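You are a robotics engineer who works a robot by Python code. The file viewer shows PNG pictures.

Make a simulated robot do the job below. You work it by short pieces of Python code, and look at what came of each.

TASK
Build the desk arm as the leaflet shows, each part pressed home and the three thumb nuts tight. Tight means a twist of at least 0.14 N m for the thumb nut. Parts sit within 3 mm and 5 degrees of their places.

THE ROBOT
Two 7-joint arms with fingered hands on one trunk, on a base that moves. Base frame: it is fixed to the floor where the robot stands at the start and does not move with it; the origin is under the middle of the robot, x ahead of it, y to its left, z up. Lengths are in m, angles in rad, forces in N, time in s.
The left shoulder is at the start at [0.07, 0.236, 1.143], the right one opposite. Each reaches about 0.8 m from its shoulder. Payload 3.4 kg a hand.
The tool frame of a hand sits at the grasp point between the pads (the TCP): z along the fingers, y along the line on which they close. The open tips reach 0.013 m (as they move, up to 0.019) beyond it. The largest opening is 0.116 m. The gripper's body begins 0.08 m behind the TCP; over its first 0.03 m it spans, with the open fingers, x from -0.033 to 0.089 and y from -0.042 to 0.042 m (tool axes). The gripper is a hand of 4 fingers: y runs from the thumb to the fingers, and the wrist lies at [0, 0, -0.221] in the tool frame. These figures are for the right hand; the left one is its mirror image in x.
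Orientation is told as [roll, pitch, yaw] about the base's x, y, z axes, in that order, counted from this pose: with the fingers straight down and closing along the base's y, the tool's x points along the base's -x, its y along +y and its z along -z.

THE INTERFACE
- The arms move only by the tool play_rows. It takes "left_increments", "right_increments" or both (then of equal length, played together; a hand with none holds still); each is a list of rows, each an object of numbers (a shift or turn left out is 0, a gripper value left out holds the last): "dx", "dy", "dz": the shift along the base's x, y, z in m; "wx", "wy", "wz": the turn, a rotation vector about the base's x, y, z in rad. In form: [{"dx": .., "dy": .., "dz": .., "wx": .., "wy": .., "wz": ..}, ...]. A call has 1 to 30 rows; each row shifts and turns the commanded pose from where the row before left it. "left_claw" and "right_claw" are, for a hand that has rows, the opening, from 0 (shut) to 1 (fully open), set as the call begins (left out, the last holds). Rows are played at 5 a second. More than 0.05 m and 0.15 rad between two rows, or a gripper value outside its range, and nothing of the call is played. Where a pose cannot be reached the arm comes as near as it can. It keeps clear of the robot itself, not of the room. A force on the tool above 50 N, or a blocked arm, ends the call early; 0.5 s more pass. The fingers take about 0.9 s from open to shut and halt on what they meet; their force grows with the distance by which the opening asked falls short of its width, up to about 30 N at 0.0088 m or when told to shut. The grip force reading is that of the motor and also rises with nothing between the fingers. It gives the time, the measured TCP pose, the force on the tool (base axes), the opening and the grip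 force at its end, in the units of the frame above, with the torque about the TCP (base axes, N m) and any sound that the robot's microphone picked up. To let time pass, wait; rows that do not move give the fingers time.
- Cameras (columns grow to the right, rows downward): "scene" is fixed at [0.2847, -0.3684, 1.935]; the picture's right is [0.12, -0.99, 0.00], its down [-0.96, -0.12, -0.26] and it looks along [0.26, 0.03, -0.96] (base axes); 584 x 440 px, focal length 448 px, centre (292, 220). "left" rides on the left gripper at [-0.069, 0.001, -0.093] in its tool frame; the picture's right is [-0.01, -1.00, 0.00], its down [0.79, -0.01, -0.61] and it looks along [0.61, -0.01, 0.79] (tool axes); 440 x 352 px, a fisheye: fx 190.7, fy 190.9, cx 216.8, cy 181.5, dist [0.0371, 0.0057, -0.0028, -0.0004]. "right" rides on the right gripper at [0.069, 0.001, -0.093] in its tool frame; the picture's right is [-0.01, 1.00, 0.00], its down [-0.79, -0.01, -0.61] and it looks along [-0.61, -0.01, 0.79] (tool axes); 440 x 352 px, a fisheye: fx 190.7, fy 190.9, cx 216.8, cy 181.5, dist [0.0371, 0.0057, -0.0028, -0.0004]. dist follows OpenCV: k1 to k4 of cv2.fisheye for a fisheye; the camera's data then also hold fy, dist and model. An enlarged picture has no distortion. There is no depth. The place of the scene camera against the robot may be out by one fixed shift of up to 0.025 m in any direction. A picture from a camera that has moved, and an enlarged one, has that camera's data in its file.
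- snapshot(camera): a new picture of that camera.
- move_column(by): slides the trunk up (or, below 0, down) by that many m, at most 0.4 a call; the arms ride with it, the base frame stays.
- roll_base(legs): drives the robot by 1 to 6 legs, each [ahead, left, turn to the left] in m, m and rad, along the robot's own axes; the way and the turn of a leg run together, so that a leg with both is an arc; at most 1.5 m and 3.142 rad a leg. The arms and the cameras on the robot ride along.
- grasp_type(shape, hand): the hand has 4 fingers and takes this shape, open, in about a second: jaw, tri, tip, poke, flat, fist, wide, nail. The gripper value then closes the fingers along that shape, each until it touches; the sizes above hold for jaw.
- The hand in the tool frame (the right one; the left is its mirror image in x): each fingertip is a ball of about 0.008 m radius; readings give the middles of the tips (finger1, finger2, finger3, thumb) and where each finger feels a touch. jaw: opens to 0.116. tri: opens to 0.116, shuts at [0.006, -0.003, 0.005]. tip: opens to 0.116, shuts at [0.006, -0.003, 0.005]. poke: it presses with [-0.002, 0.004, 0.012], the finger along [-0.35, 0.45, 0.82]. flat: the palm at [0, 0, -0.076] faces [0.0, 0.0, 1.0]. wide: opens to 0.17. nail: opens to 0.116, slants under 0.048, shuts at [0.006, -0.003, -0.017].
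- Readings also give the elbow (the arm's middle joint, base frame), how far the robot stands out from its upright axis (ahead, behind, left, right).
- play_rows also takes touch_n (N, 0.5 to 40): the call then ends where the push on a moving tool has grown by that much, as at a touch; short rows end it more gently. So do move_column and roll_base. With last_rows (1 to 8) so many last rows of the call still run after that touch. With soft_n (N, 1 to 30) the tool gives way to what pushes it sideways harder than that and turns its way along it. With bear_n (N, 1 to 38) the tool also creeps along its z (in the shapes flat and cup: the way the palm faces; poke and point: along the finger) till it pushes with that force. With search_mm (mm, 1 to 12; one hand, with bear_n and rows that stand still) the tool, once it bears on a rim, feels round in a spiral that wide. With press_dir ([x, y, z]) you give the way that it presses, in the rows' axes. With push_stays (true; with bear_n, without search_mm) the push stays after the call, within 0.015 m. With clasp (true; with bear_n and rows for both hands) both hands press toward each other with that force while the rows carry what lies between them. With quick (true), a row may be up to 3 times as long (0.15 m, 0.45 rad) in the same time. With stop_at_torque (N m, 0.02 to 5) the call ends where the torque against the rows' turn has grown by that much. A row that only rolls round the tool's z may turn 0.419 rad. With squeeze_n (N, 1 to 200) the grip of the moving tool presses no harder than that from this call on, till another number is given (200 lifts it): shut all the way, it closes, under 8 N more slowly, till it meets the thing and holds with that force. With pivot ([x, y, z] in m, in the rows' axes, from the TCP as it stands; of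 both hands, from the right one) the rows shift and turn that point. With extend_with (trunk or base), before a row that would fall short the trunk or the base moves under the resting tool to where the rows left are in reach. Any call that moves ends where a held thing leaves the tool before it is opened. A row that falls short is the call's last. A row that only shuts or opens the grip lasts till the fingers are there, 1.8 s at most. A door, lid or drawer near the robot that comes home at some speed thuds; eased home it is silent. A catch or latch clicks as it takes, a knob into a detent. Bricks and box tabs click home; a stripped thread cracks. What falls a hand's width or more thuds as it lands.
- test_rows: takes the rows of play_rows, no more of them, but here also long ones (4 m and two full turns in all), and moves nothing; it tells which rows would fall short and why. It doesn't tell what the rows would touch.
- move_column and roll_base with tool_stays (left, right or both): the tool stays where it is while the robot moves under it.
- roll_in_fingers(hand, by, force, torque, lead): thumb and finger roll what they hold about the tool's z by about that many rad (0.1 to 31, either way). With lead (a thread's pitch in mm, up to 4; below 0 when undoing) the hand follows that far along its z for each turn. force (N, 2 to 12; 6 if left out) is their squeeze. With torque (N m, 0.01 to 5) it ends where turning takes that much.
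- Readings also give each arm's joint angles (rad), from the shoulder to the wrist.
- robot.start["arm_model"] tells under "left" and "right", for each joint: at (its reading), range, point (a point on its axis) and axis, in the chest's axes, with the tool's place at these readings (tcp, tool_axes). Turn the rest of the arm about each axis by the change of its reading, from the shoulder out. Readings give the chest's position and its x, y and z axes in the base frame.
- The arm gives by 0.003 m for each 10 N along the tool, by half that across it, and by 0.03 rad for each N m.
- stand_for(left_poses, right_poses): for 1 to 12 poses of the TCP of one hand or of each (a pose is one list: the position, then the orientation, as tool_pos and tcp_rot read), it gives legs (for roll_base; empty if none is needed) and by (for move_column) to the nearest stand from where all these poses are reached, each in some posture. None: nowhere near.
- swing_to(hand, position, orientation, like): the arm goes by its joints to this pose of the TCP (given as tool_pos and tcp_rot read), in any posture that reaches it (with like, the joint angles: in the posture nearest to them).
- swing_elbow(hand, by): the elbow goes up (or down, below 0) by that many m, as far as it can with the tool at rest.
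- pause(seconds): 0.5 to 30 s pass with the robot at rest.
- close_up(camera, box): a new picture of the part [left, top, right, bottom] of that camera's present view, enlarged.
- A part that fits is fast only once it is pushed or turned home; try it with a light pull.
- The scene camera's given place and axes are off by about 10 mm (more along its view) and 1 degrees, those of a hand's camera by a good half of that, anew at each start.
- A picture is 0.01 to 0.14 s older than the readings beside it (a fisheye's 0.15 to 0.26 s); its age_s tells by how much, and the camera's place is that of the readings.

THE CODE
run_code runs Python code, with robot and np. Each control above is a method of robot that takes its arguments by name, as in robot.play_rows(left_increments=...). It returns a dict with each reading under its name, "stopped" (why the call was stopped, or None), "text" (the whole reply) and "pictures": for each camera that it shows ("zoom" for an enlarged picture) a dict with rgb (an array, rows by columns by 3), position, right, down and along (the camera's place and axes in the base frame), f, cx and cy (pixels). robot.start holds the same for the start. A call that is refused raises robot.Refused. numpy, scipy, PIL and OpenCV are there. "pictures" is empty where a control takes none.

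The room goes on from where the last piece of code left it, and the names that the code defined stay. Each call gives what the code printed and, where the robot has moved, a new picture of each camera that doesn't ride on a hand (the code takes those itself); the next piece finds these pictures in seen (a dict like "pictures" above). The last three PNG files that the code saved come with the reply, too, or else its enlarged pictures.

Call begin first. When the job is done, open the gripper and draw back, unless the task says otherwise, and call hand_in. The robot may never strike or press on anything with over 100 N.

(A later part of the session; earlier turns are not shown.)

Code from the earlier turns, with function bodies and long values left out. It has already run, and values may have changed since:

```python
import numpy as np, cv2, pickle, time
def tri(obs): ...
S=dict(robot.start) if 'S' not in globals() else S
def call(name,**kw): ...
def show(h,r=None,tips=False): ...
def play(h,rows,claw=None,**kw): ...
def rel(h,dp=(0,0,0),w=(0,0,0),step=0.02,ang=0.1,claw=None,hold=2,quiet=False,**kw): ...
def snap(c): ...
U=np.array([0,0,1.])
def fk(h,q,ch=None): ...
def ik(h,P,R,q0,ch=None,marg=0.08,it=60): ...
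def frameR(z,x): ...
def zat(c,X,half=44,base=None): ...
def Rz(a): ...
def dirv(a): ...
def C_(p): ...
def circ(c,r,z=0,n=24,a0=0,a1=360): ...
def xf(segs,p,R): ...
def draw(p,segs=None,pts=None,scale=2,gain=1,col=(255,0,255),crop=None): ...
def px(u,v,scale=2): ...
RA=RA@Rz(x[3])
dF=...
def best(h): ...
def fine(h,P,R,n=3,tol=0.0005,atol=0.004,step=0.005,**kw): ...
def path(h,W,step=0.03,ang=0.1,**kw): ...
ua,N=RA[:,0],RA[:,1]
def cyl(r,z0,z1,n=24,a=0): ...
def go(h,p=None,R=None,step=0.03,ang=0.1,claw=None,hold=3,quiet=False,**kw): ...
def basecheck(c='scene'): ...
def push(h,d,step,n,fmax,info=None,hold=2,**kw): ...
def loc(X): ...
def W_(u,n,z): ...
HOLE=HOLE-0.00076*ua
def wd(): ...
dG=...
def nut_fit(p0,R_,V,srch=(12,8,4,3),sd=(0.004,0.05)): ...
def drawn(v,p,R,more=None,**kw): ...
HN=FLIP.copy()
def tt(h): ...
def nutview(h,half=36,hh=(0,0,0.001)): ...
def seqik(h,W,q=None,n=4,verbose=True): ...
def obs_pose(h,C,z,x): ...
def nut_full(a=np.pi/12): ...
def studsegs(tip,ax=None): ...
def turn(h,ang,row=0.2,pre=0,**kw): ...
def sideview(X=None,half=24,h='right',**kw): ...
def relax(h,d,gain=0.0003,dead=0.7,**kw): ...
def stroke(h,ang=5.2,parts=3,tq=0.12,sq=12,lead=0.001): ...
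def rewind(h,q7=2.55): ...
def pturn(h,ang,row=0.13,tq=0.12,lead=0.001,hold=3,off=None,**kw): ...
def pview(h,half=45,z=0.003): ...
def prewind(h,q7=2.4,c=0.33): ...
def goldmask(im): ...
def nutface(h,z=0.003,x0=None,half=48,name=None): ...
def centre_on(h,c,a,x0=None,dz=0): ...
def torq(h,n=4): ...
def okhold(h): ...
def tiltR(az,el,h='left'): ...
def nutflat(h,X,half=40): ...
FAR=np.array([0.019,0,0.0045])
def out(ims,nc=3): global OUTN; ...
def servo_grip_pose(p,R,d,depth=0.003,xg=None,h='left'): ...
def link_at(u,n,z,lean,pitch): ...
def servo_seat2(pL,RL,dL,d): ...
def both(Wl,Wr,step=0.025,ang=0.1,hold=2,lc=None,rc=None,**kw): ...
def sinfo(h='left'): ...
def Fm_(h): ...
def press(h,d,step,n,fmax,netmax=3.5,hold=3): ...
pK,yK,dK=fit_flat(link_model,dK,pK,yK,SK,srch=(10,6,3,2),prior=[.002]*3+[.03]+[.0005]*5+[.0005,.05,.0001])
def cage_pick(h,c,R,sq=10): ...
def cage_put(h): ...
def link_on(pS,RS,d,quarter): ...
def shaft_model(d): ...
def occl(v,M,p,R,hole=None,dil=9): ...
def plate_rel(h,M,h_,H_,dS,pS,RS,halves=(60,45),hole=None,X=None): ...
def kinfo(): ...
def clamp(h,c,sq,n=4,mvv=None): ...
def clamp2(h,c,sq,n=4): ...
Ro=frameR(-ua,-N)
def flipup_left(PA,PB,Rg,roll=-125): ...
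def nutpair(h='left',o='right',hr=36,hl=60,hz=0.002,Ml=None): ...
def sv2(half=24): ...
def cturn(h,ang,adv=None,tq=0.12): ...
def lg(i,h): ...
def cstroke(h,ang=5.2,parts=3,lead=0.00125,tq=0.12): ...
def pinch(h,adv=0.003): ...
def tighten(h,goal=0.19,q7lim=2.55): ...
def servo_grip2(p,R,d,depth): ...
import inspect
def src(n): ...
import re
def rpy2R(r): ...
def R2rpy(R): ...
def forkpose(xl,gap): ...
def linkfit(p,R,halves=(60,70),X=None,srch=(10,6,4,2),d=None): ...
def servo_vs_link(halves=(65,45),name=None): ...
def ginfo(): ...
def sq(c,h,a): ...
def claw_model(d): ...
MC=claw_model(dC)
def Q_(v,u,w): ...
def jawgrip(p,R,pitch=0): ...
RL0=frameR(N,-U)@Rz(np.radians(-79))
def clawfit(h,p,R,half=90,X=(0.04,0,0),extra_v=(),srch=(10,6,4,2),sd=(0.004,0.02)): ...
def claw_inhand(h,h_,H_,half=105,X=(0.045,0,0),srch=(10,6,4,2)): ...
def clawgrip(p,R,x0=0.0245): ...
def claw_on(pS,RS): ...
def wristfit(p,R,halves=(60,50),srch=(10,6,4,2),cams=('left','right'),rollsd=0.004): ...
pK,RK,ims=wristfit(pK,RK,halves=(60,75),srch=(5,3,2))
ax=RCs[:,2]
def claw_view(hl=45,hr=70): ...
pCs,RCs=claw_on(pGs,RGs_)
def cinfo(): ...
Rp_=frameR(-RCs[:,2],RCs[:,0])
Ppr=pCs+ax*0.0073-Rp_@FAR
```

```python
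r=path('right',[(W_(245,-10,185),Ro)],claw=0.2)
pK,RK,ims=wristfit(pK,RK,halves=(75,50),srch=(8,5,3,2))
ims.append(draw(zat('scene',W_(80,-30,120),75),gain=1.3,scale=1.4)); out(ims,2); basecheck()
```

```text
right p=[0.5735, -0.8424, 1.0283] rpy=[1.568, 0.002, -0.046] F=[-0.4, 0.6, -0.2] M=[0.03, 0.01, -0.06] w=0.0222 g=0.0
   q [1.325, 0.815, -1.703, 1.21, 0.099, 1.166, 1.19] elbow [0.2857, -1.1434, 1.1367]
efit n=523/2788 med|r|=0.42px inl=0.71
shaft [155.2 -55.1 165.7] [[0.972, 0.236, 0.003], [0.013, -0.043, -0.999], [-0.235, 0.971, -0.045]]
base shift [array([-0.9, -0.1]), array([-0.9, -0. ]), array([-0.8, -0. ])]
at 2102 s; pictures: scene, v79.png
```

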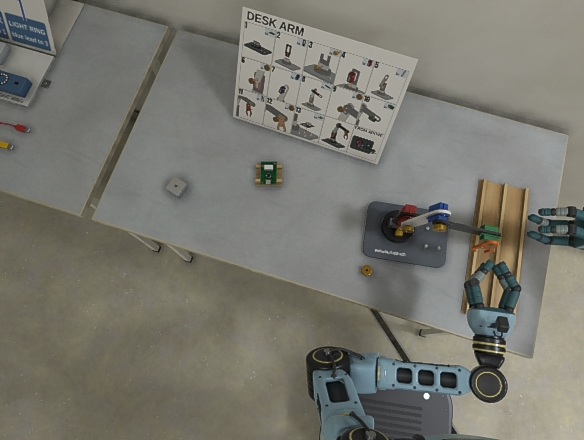

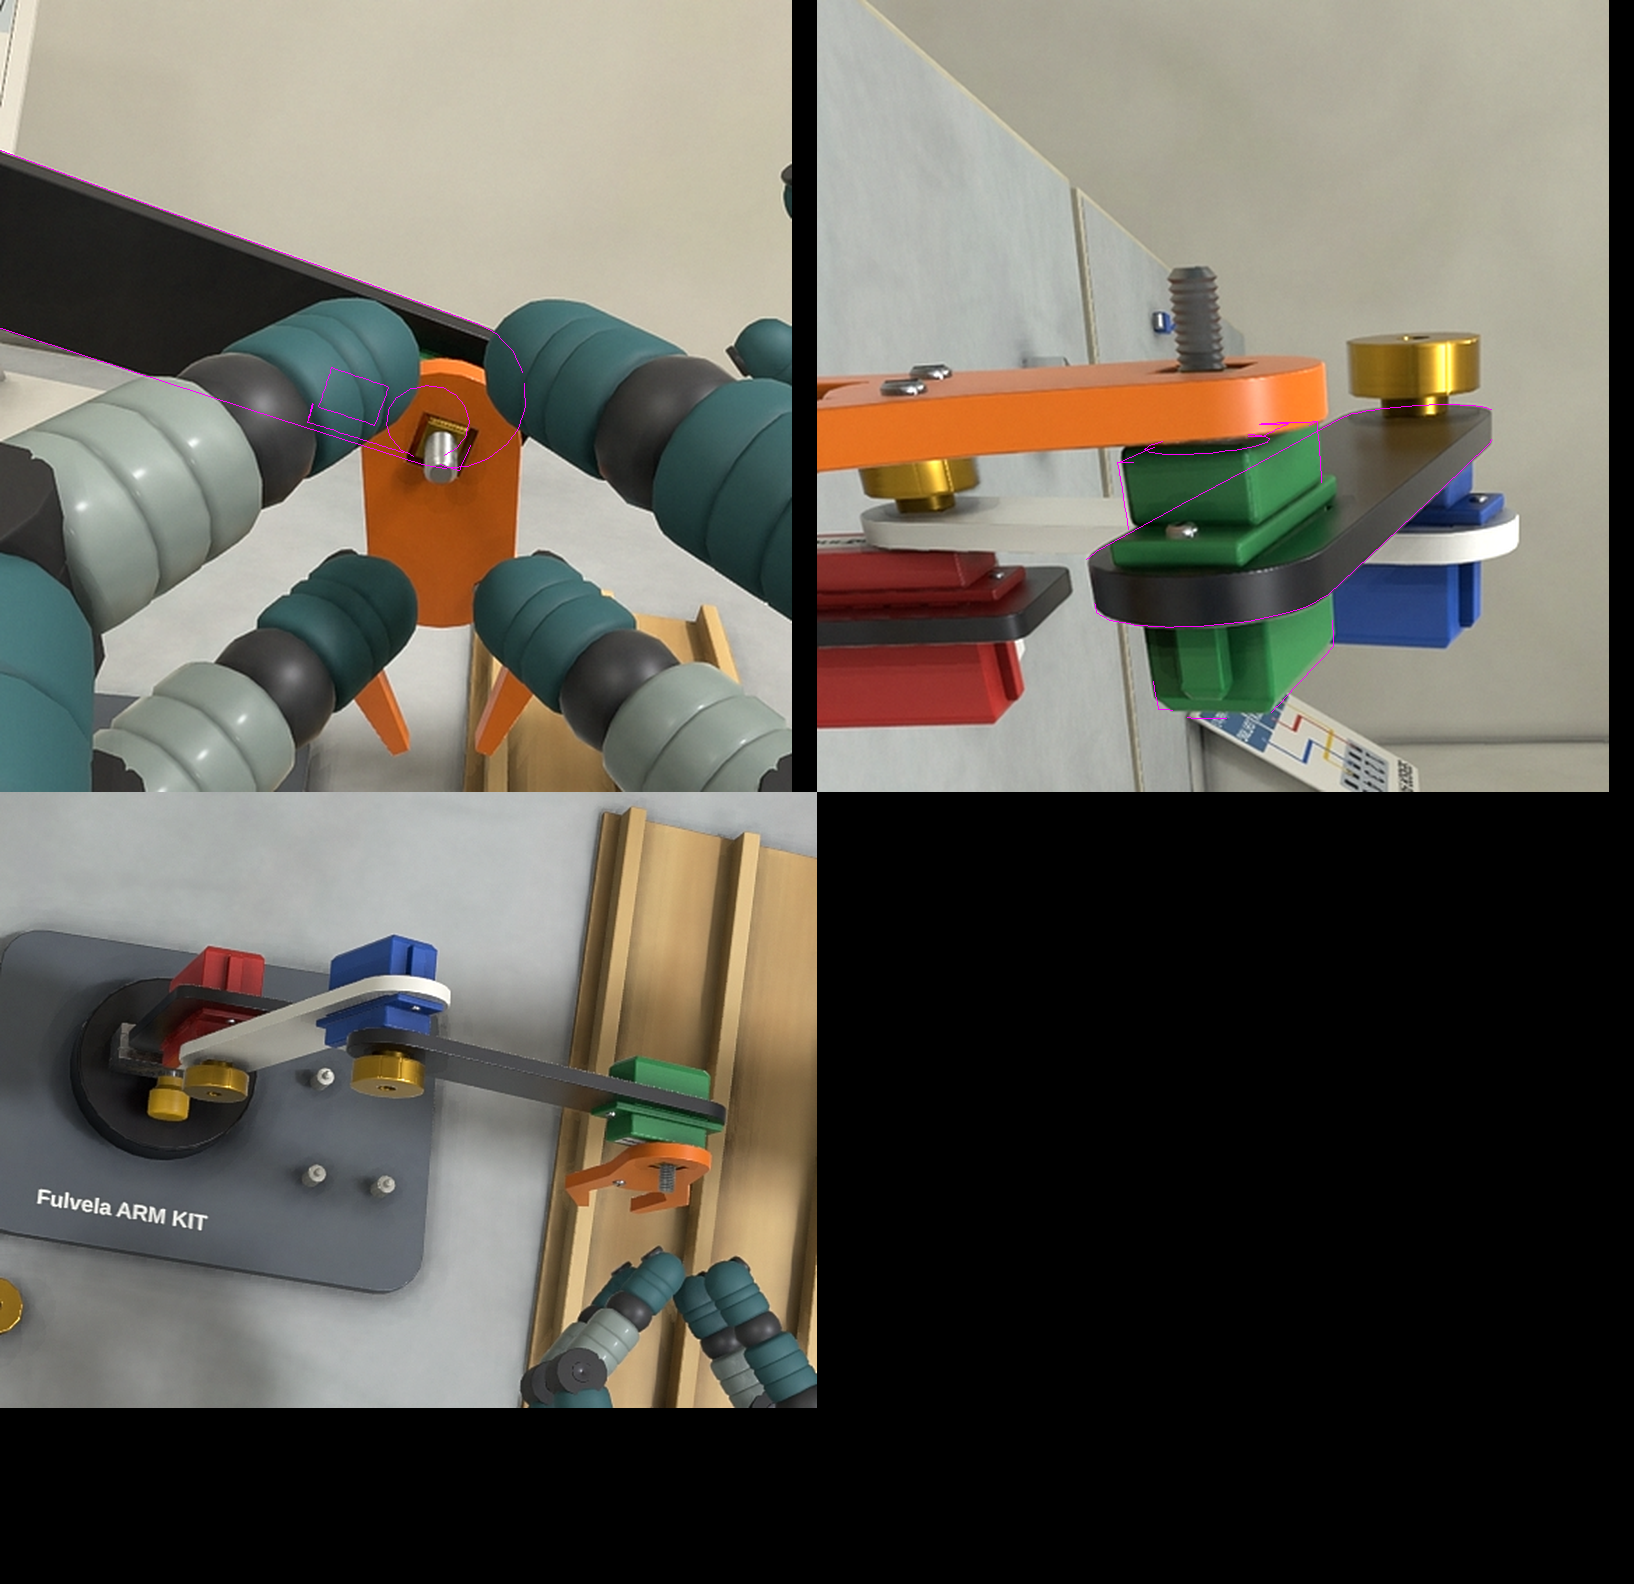

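```python
both([(np.array([0.445,-0.735,1.01]),RL0)],[(np.array([0.54,-1.03,1.06]),Ro)],lc=0.16)
r=call('roll_base',legs=[[0.022,0.135,0.0]]); print(r['stopped'],S['robot x, y, heading'])
r=path('left',[(np.array([0.48,-0.50,1.01]),RL0),(np.array([0.535,-0.42,1.0]),RL0),(np.array([0.575,-0.36,0.99]),RL0)])
Rgn=frameR(-U,-dirv(-7.5+1.33+90)); qa=np.array(S['left_joint angles'])
qb,e=ik('left',np.array([0.56,-0.29,0.93]),Rgn,[1.55,1.0,-1.67,1.6,-1.58,1.45,0.47]); print(qb,e)
W=[fk('left',qa+(qb-qa)*t)[:2] for t in np.linspace(0,1,13)[1:]]
print(np.array([np.r_[w[0]] for w in W]).round(2).tolist())
r=path('left',W)
r=path('left',[(np.array([0.476,-0.47,0.89]),Rgn),(np.array([0.476,-0.5244,0.865]),Rgn)],step=0.02)
n3,fl,im=nutflat('left',np.array([0.476,-0.5244,0.8143])); out([im,draw(snap('left'),scale=2)],2)
```

```text
left [ 144.4 -141.4  169.1] q [0.194, 0.284, -1.264, 2.175, 1.943, 1.377, 0.997] F [-0.21, 0.02, -0.21]
right [433.4 -35.6 214.5] q [1.361, 1.03, -1.709, 0.942, 0.073, 1.646, 1.25] F [0.37, -0.18, 0.07]

None [0.0539, -0.5847, -0.025]
left p=[0.574, -0.3603, 0.99] rpy=[-1.567, -0.192, 1.528] F=[0.1, -0.1, 0.6] M=[-0.01, -0.04, -0.02] w=0.0181 g=0.0
   q [0.141, 1.136, -0.82, 2.265, 2.271, 0.972, 1.578] elbow [0.1759, -0.1128, 1.0644]
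[ 1.5572  1.0334 -1.6719  1.6424 -1.5866  1.4595  0.5075] 5.350758154105688e-07
[[0.58, -0.37, 1.06], [0.57, -0.39, 1.12], [0.54, -0.42, 1.17], [0.5, -0.45, 1.19], [0.45, -0.48, 1.19], [0.41, -0.51, 1.16], [0.39, -0.52, 1.11], [0.39, -0.51, 1.05], [0.41, -0.49, 0.99], [0.45, -0.44, 0.94], [0.5, -0.37, 0.92], [0.56, -0.29, 0.93]]
left p=[0.5602, -0.2889, 0.9282] rpy=[0.001, 0.001, 1.442] F=[0.7, 0.2, -0.1] M=[0.02, 0.01, -0.01] w=0.0181 g=0.1
   q [1.251, 1.031, -1.279, 1.655, -1.731, 1.595, 0.499] elbow [0.2941, -0.1338, 1.1479]
left p=[0.4758, -0.5297, 0.8666] rpy=[-0.006, -0.001, 1.439] F=[-0.4, -0.8, 0.3] M=[0.02, 0.02, -0.01] w=0.0181 g=0.1
   q [1.185, 0.534, -1.456, 1.831, -1.92, 1.571, 1.173] elbow [0.3655, -0.2409, 1.0966]
nut [ 0.476  -0.525   0.8143] flats at -7.5
at 2127 s; pictures: scene, v80.png
```

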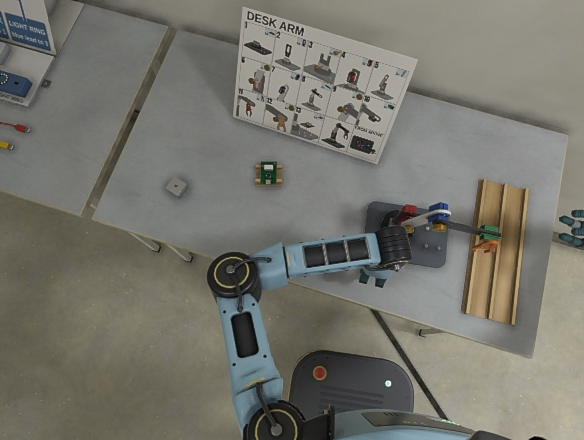

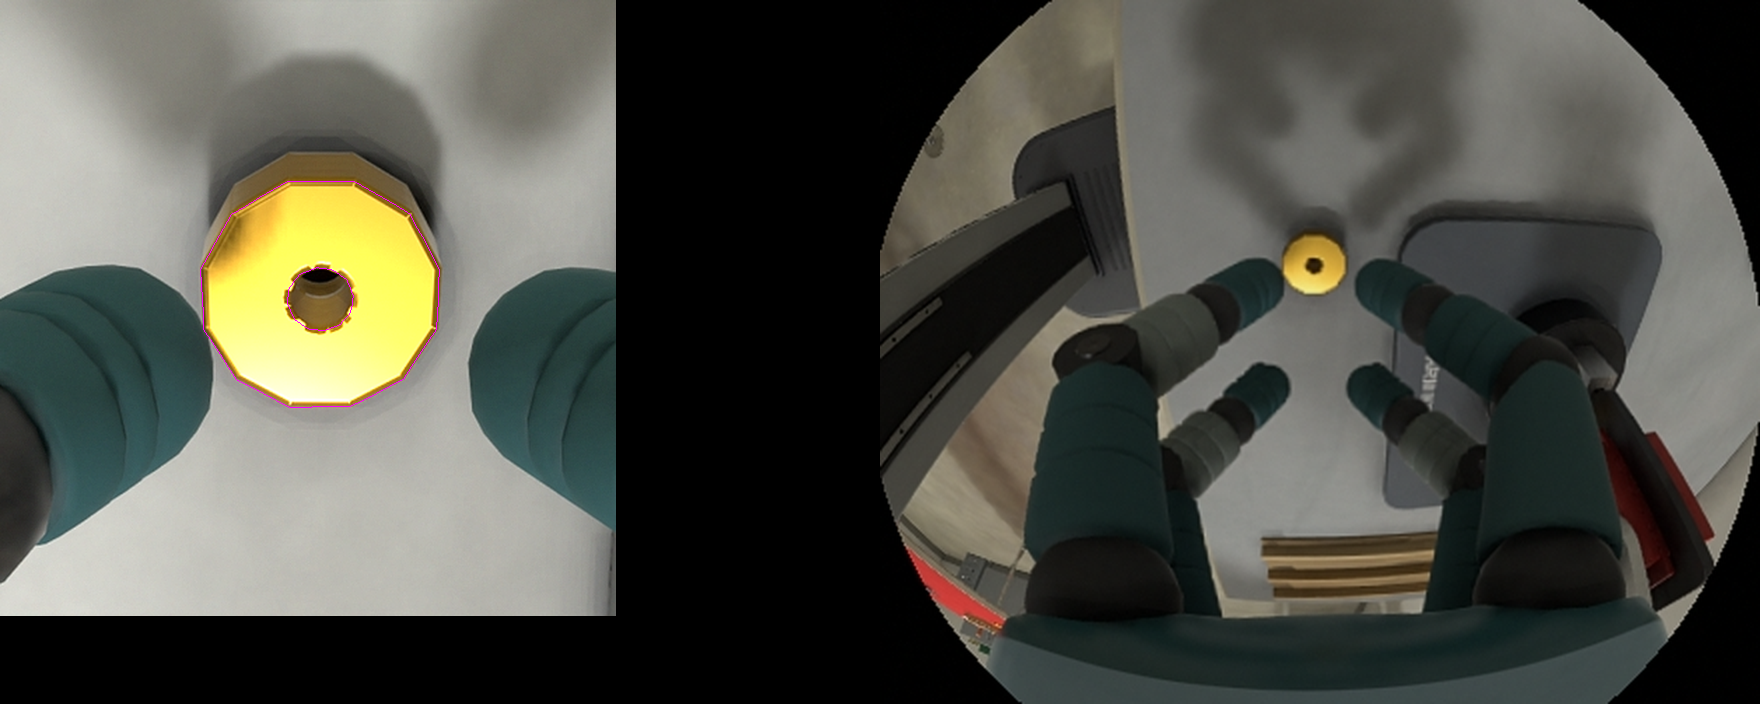

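```python
Rgn=frameR(-U,-dirv(fl+1.33+90))
im=cage_pick('left',n3,Rgn); out([im],1)
```

```text
fine err mm [ 0.02  1.23 -0.31] deg [-0.05  0.12  0.01] F [0.11, 0.2, -0.02]
w=0.0 g=7.2 F=[-0.53, -0.16, 0.3] tips=[[-18.6, 3.4, 4.4], [20.0, 3.3, 3.9], [19.0, -2.4, 4.0], [-19.0, -4.6, 4.0]] touch=None
w=0.0 g=7.0 F=[0.09, 0.46, -0.48] tips=[[-18.6, 3.4, 4.4], [20.0, 3.3, 3.9], [19.0, -2.4, 4.0], [-19.5, -3.1, 4.6]] touch=[None, [0.0124, 0.0004, 0.0044], [0.0129, -0.001, 0.0034], None] []
at 2139 s; pictures: scene, v81.png
```

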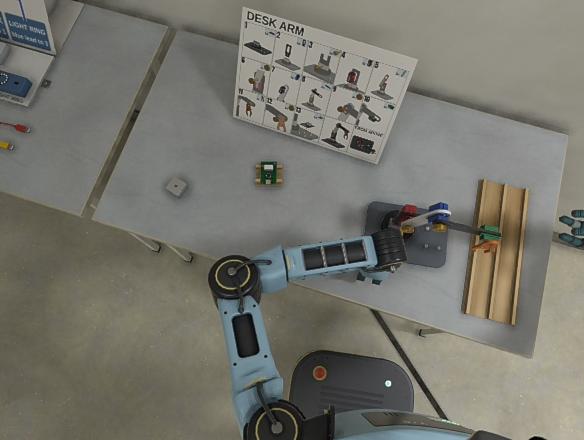

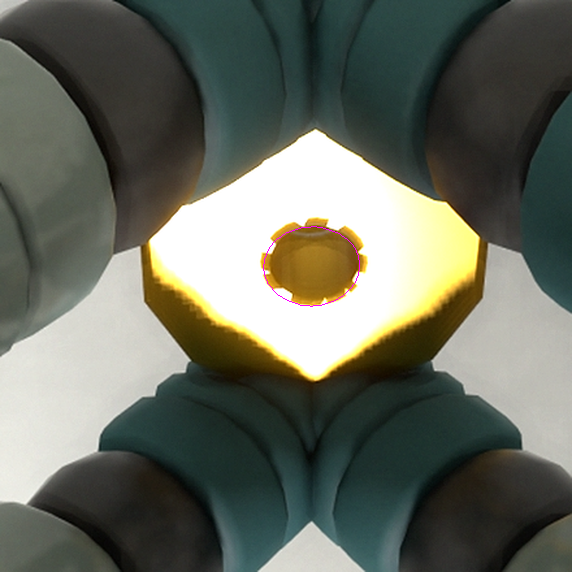

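```python
PA=np.array([0.58,-0.27,0.915]); PB=np.array([0.59,-0.35,0.96])
r=path('left',[(np.array([0.476,-0.45,0.85]),Rgn),(np.array([0.55,-0.30,0.86]),Rgn)],step=0.02); print(tt('left')); ims=[nutview('left')[1]]
W=flipup_left(PA,PB,Rgn); print(np.array([w[0] for w in W]).round(2).tolist())
r=path('left',W,step=0.02,ang=0.08); print(tt('left')); ims.append(nutview('left')[1]); out(ims,2)
```

```text
left p=[0.5504, -0.2994, 0.8603] rpy=[-0.001, -0.001, 1.439] F=[-0.4, -0.5, 0.5] M=[0.02, -0.02, 0.01] w=0.0 g=7.1
   q [1.173, 1.018, -1.386, 1.655, -1.794, 1.429, 0.529] elbow [0.2922, -0.139, 1.1298]
w=0.0 g=7.1 F=None tips=[[-18.6, 3.4, 4.4], [20.0, 3.3, 3.9], [19.8, -4.2, 4.2], [-19.5, -3.1, 4.6]] touch=[[-0.0131, 0.0014, 0.0045], None, None, [-0.0136, -0.0009, 0.0038]]
[[0.58, -0.27, 0.92], [0.52, -0.36, 0.91], [0.47, -0.43, 0.94], [0.43, -0.48, 0.99], [0.43, -0.5, 1.06], [0.45, -0.49, 1.12], [0.49, -0.47, 1.15], [0.54, -0.43, 1.15], [0.58, -0.39, 1.11], [0.6, -0.36, 1.04], [0.59, -0.35, 0.96]]
left p=[0.5894, -0.3508, 0.9608] rpy=[-1.569, 0.606, 1.46] F=[1.1, 0.7, 0.1] M=[0.01, -0.01, 0.01] w=0.0 g=7.0
   q [0.337, 1.196, -1.061, 2.133, 2.157, 0.911, 2.608] elbow [0.1933, -0.1075, 1.079]
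w=0.0 g=7.0 F=None tips=[[-18.6, 3.4, 4.4], [20.0, 3.3, 3.9], [19.8, -2.5, 4.0], [-18.7, -2.7, 3.8]] touch=[[-0.0133, 0.0006, 0.0037], None, None, [-0.0138, -0.0012, 0.004]]
at 2160 s; pictures: scene, v82.png
```

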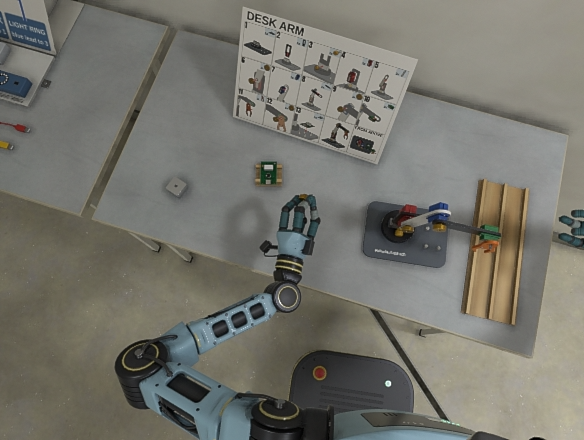

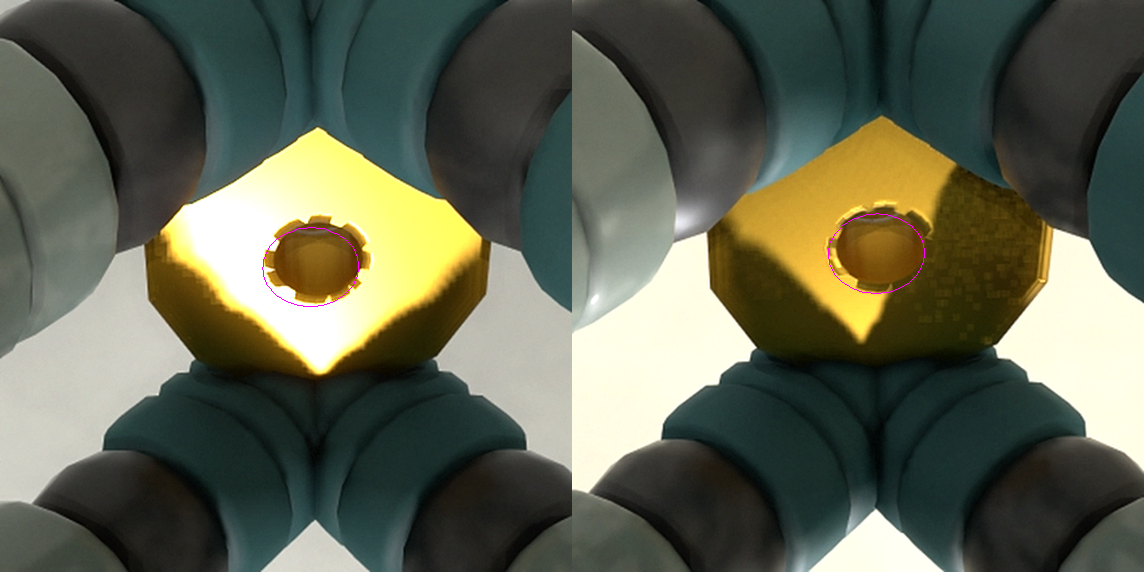

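```python
RN=frameR(N,-U)@Rz(np.radians(-125))
r=path('left',[(np.array([0.53,-0.42,0.99]),RN),(np.array([0.475,-0.50,1.0]),RN),(np.array([0.462,-0.615,1.005]),RN)],step=0.02)
r=call('roll_base',legs=[[-0.018,-0.135,0.0]]); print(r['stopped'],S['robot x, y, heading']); show('left')
r=path('right',[(W_(245,-10,185),Ro)],claw=0.165)
pK,RK,ims=wristfit(pK,RK,halves=(75,50),srch=(8,5,3,2))
src('studsegs'); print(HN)
out(ims,2)
```

```text
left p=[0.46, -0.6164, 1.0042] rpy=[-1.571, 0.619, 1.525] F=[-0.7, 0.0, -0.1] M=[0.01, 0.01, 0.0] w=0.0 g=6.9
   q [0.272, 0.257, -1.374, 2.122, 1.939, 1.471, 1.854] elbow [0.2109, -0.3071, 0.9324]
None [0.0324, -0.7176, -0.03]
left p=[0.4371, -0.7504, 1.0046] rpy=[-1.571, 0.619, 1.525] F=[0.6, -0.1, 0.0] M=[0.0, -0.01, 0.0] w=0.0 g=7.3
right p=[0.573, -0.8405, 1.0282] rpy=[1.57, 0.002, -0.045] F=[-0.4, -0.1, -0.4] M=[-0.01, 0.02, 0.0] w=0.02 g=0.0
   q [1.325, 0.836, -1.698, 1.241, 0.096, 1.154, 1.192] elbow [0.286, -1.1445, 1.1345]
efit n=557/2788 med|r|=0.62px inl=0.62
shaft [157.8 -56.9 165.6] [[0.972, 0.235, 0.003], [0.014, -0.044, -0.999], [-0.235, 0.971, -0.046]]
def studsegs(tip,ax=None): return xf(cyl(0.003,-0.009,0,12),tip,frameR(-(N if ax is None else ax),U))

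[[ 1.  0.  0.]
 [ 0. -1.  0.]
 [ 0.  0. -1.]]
at 2169 s; pictures: scene, v83.png
```

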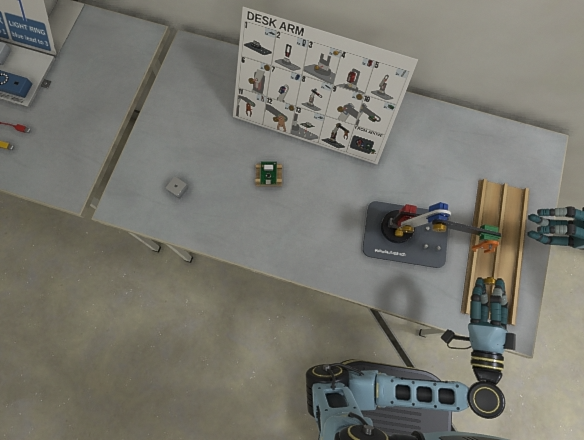

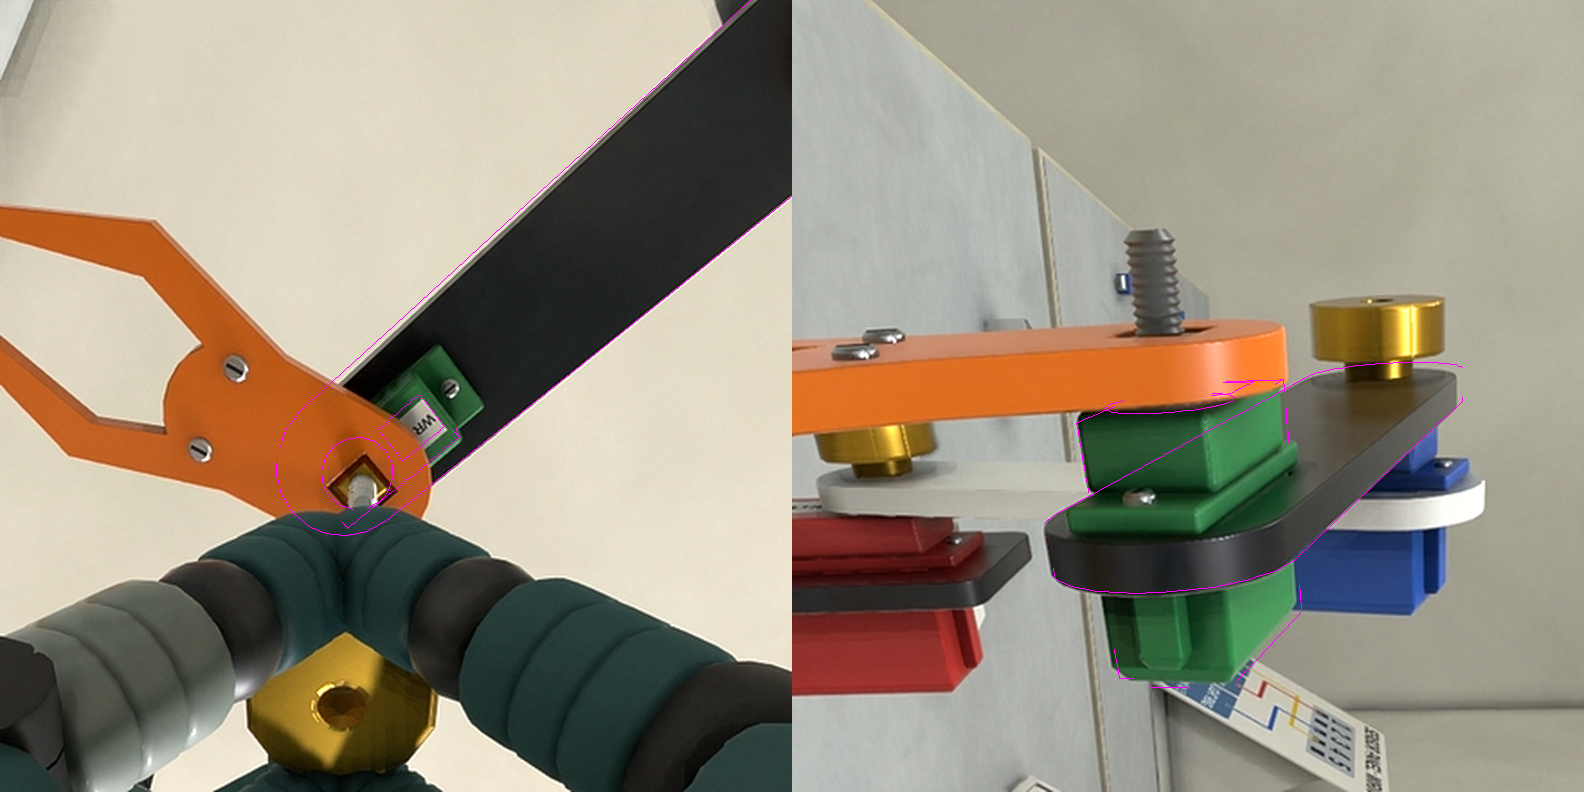

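```python
print(loc(HOLE),HOLE,dF)
ims=[draw(zat('right',W_(0,-5,5),22),gain=1.6,scale=2),draw(zat('left',W_(0,-5,10),30),gain=1.6,scale=2),draw(zat('scene',W_(0,-5,10),14),gain=1.6,scale=1.5)]
out(ims,2)
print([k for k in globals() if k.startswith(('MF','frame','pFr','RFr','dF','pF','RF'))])
```

```text
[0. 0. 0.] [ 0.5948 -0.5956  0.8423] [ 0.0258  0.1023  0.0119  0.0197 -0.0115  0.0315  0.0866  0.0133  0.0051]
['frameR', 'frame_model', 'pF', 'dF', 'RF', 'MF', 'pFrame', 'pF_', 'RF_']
at 2169 s; pictures: v84.png
```

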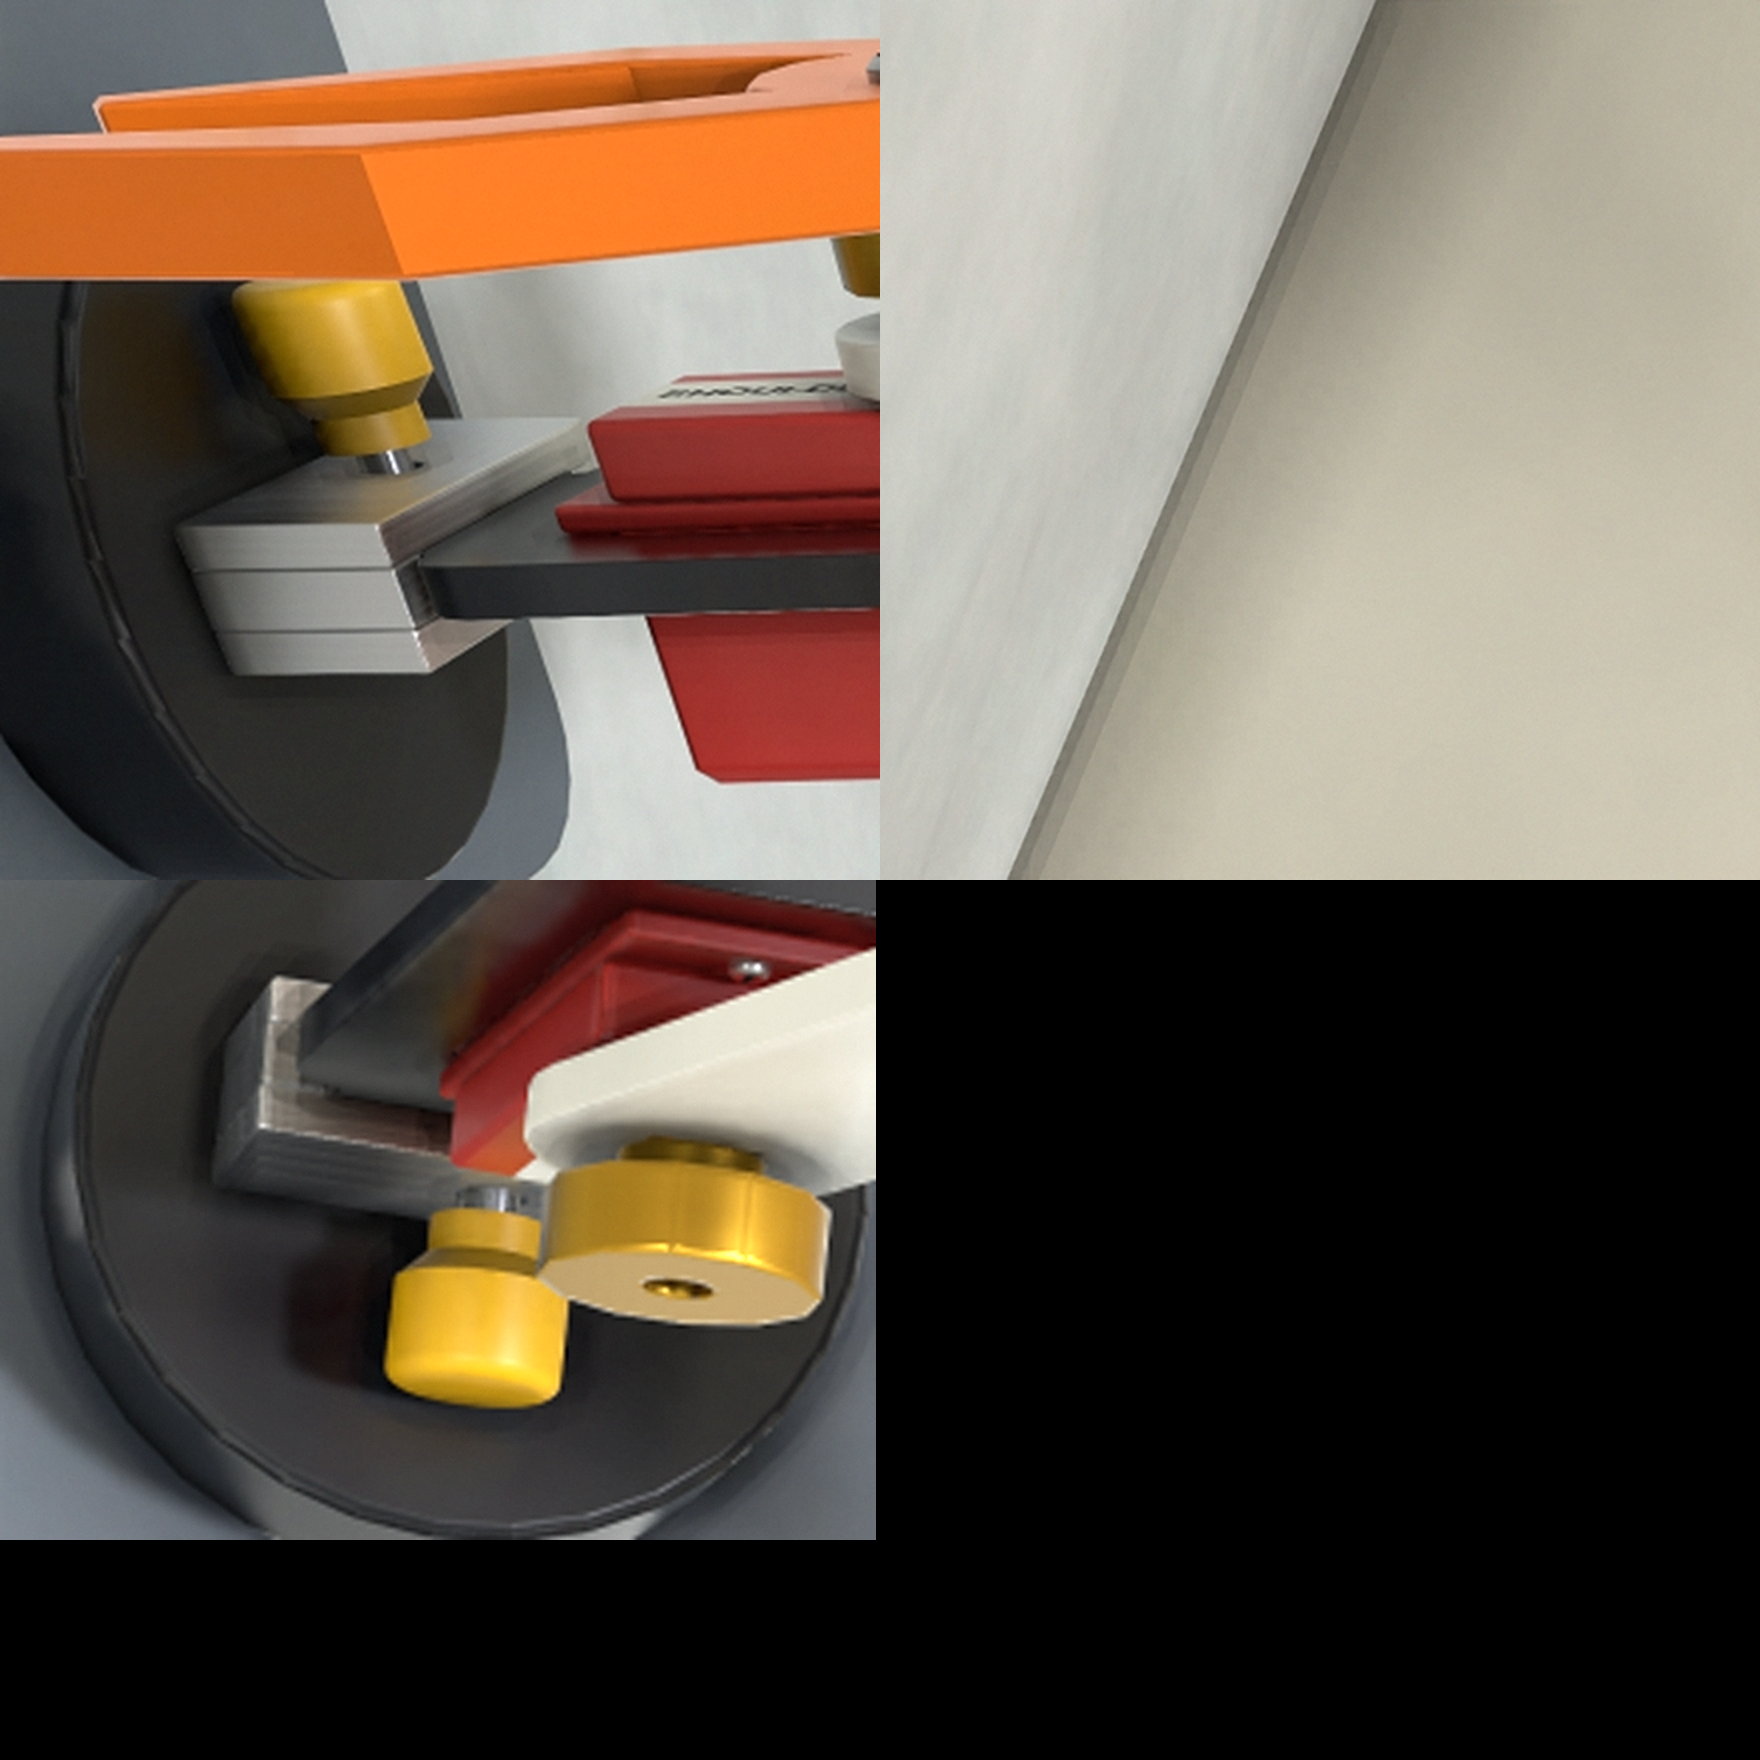

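```python
Rf=frameR(-RK[:,0],RK[:,2])
r=path('right',[(forkpose(0.19,0.008),Rf)],claw=0.168)
r=path('right',[(forkpose(0.120,0.005),Rf)],step=0.01,touch_n=3)
fine('right',forkpose(0.120,0.002),Rf); print(tt('right'))
push('right',RK[:,2],0.001,8,0.7,info=lambda:loc(best('right')[0]),hold=3); print(tt('right'))
pK,RK,ims=wristfit(pK,RK,halves=(60,75),srch=(6,4,2))
pGs,RGs_=servo_seat2(pK,RK,dK,dG); NA=-RGs_[:,2]; stud=pGs+RGs_@[0,0,dG[13]+0.001]
sg=np.concatenate([studsegs(stud,NA)[:12]])
out([draw(zat('left',stud,30),sg,gain=1.4,scale=2),draw(zat('right',stud,50),sg,gain=1.4,scale=2)],2); print(loc(stud),RA.T@NA)
```

```text
right p=[0.5783, -0.8241, 0.9928] rpy=[1.808, -0.049, -0.044] F=[0.6, -0.9, 0.0] M=[0.02, 0.02, 0.0] w=0.02 g=0.0
   q [1.105, 0.618, -1.593, 0.93, 0.232, 1.372, 0.977] elbow [0.3046, -1.0974, 1.0783]
right p=[0.5792, -0.7562, 1.0103] rpy=[1.806, -0.049, -0.044] F=[0.3, -0.7, 1.2] M=[-0.01, 0.01, -0.03] w=0.02 g=0.1
   q [1.121, 0.553, -1.569, 1.047, 0.227, 1.187, 0.972] elbow [0.3149, -1.0806, 1.0812]
fine err mm [0.28 0.68 0.32] deg [0.09 0.13 0.09] F [0.28, 0.16, -0.17]
w=0.02 g=0.0 F=[0.28, 0.16, -0.17] tips=[[18.9, 18.5, 4.1], [-17.9, 18.5, 4.0], [-19.5, -16.9, 4.7], [19.1, -17.9, 4.3]] touch=None
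   0 [162.8 -13.6 167. ] F [-0.2 -0.2 -0. ] M [-0.01, -0.03, -0.01]
   1 [161.8 -13.7 167.8] F [ 0.1  0.1 -0. ] M [-0.02, 0.01, 0.0]
   2 [162.6 -15.5 167.3] F [-0.1  0.3  0.1] M [-0.02, 0.01, -0.01]
   3 [161.5 -16.  168.5] F [-0.2  0.9 -0.1] M [0.0, -0.02, -0.02]
w=0.0195 g=0.1 F=[0.91, 0.13, -0.11] tips=[[19.2, 18.2, 4.8], [-17.9, 18.5, 4.0], [-19.5, -16.9, 4.7], [19.1, -17.9, 4.3]] touch=[[0.0248, 0.0148, 0.0052], None, None, [0.0264, -0.0158, 0.0055]]
efit n=404/2782 med|r|=0.71px inl=0.65
shaft [157.9 -56.7 166.7] [[0.973, 0.229, 0.004], [0.015, -0.043, -0.999], [-0.228, 0.973, -0.045]]
[158.  -74.4 165.9] [-0.0044  0.999   0.0452]
at 2184 s; pictures: scene, v85.png
```

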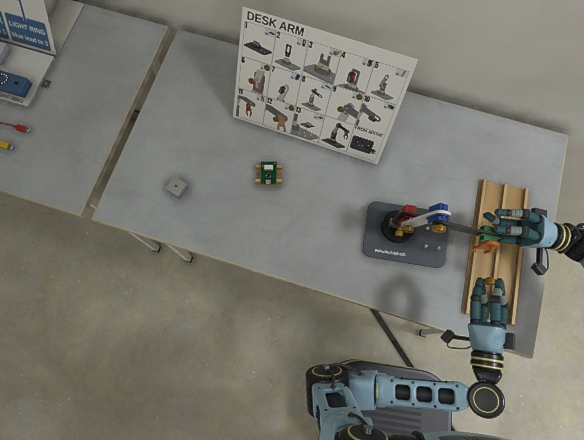

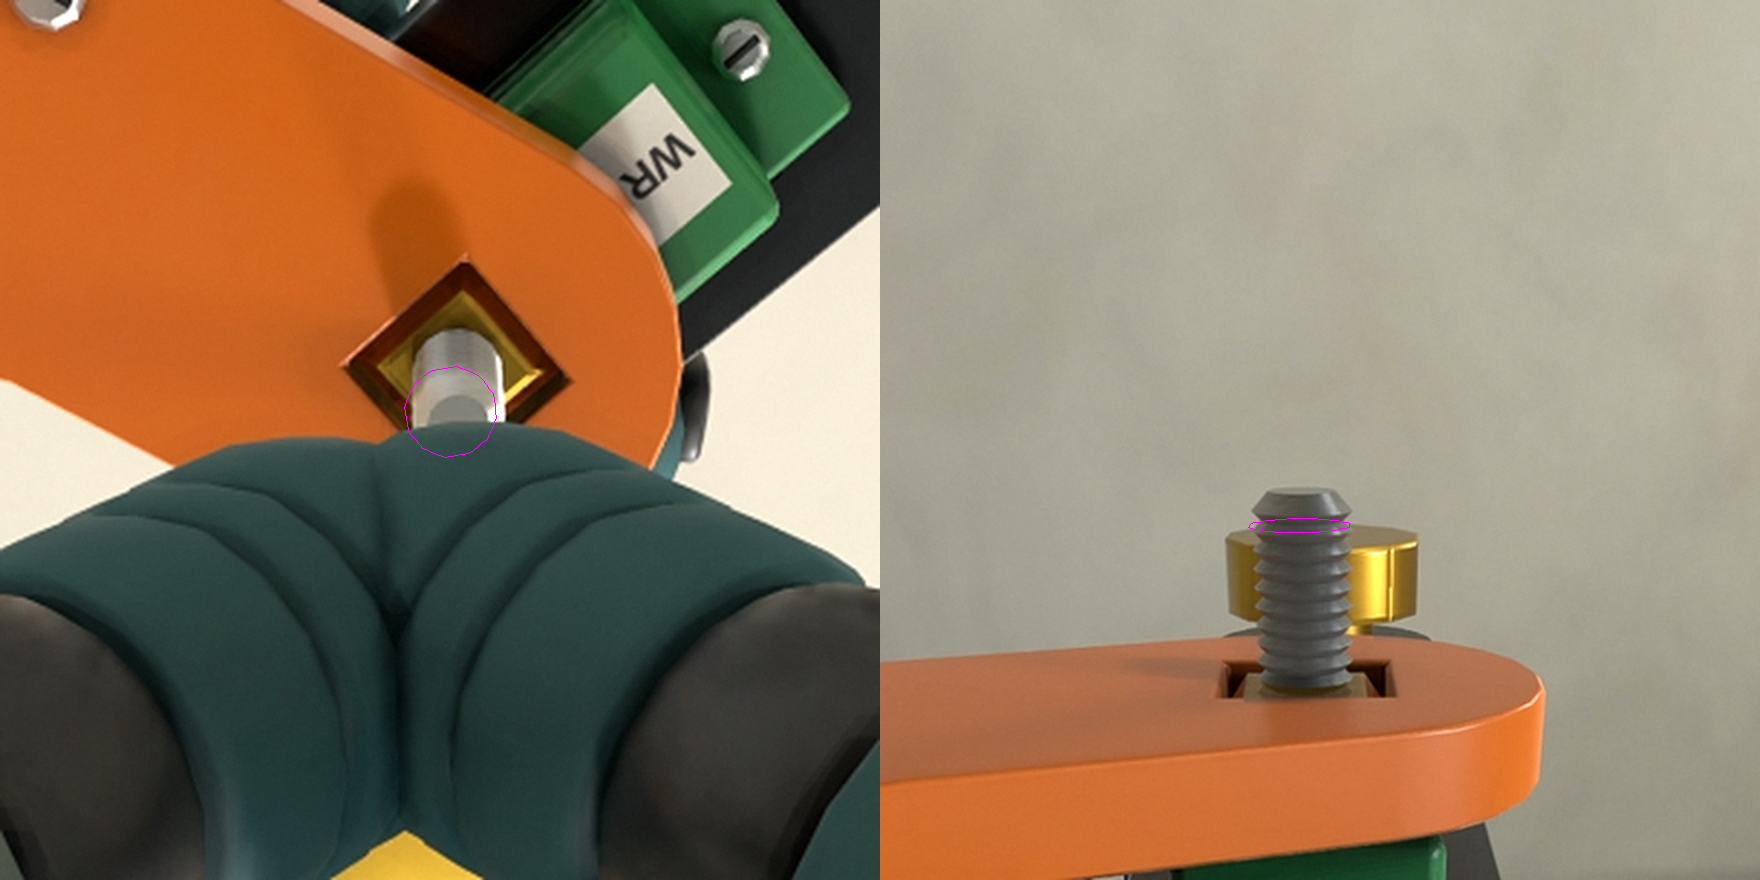

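```python
vl=zat('left',stud,30); vr=zat('right',stud,50)
st,res=tri([(C_(vl),px(458,422)),(C_(vr),px(1302-880,490))]); print(loc(st),res); stud=st
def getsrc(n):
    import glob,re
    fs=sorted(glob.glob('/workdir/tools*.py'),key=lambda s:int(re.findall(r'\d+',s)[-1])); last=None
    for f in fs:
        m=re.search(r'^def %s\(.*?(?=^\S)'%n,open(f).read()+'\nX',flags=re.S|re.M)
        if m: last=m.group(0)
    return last
for n_ in "cturn,rewind,centre_on,cstroke,pinch,tighten,pturn,torq".split(','):
    exec(re.sub(r'\bN\b','NA',getsrc(n_)),globals())
def studsegs(tip,ax=None): return xf(cyl(0.003,-0.009,0,12),tip,frameR(-(NA if ax is None else ax),U))
RN=frameR(NA,-U)@Rz(np.radians(-160))
r=path('left',[(stud-NA*0.045,RN)],step=0.015)
go('left',stud-NA*0.019,RN,step=0.005,touch_n=2); fine('left',stud-NA*0.019,RN); print(S['left_joint angles'])
def nutpair2(hr=55,hl=60):
    tp,tR=best('left'); v=zat('right',stud-NA*0.004,hr); vl=zat('left',tp+tR@[0,0,0.012],hl); q=C_(vl); tp,tR=q['tp'],q['tR']
    pcl,Rcl=claw_on(stud+NA*(dG[13]+0.0005),RGs_)
    sg=np.concatenate([xf(np.concatenate([circ((0,0),0.0068,-0.0135),circ((0,0),.0036,0,12)]),tp+tR@[0,0,0.001],tR@HN),studsegs(stud)[:12]])
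    print('tcp vs stud (servo axes)',(RGs_.T@(tp-stud)*1000).round(2),tt('left'))
    return [draw(v,sg,gain=1.6,scale=2),draw(vl,np.concatenate([sg,xf(MC[:len(MC)//2],pcl,Rcl)]),gain=1.6,scale=2)]
out(nutpair2(),2)
```

```text
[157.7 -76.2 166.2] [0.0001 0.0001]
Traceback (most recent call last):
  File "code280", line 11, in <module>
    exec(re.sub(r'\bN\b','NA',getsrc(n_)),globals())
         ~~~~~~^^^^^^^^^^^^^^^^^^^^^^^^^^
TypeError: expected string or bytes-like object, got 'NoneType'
at 2184 s; pictures: 3809_zoom.png, 3811_zoom.png
```

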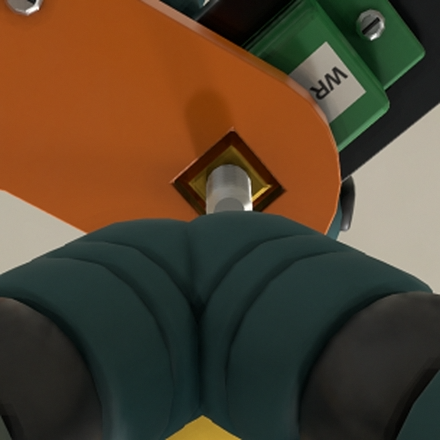

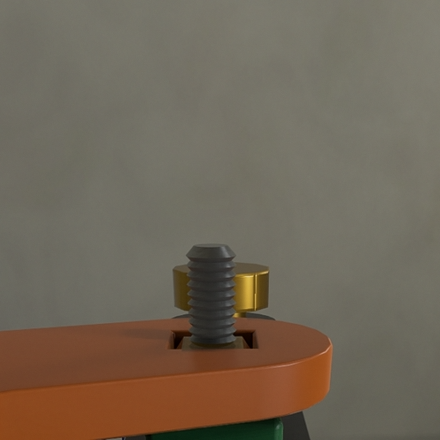

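```python
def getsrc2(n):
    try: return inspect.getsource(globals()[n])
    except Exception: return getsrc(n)
SRC0={n_:getsrc2(n_) for n_ in "cturn,rewind,centre_on,cstroke,pinch,tighten,pturn,torq".split(',')}
print({k:(v is not None and v.startswith('def '+k)) for k,v in SRC0.items()})
for n_,s_ in SRC0.items(): exec(re.sub(r'\bN\b','NA',s_),globals())
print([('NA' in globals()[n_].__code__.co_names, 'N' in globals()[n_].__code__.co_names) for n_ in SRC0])
def studsegs(tip,ax=None): return xf(cyl(0.003,-0.009,0,12),tip,frameR(-(NA if ax is None else ax),U))
RN=frameR(NA,-U)@Rz(np.radians(-160))
r=path('left',[(stud-NA*0.045,RN)],step=0.015)
go('left',stud-NA*0.019,RN,step=0.005,touch_n=2); fine('left',stud-NA*0.019,RN); print(S['left_joint angles'])
def nutpair2(hr=55,hl=60):
    tp,tR=best('left'); v=zat('right',stud-NA*0.004,hr); vl=zat('left',tp+tR@[0,0,0.012],hl); q=C_(vl); tp,tR=q['tp'],q['tR']
    pcl,Rcl=claw_on(stud+NA*(dG[13]+0.0005),RGs_)
    sg=np.concatenate([xf(np.concatenate([circ((0,0),0.0068,-0.0135),circ((0,0),.0036,0,12)]),tp+tR@[0,0,0.001],tR@HN),studsegs(stud)[:12]])
    print('tcp vs stud (servo axes)',(RGs_.T@(tp-stud)*1000).round(2),tt('left'))
    return [draw(v,sg,gain=1.6,scale=2),draw(vl,np.concatenate([sg,xf(MC[:len(MC)//2],pcl,Rcl)]),gain=1.6,scale=2)]
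out(nutpair2(),2)
```

```text
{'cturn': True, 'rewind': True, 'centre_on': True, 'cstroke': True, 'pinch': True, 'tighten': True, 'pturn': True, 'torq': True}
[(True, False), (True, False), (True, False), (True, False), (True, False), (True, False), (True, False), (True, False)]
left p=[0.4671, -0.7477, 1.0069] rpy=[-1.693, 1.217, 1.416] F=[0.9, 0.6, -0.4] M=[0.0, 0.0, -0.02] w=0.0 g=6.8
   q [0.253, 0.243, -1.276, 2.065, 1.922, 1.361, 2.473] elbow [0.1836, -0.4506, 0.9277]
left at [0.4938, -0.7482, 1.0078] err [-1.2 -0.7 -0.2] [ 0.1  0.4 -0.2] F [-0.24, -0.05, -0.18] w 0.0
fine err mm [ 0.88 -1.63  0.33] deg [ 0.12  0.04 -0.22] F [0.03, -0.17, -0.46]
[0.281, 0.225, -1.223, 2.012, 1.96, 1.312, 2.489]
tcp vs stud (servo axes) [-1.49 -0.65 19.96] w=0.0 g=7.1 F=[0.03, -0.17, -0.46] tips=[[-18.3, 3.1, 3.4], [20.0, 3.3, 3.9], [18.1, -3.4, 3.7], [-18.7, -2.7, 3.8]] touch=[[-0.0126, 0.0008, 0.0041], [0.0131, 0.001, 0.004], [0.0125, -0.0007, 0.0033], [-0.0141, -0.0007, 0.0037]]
at 2191 s; pictures: scene, v86.png
```

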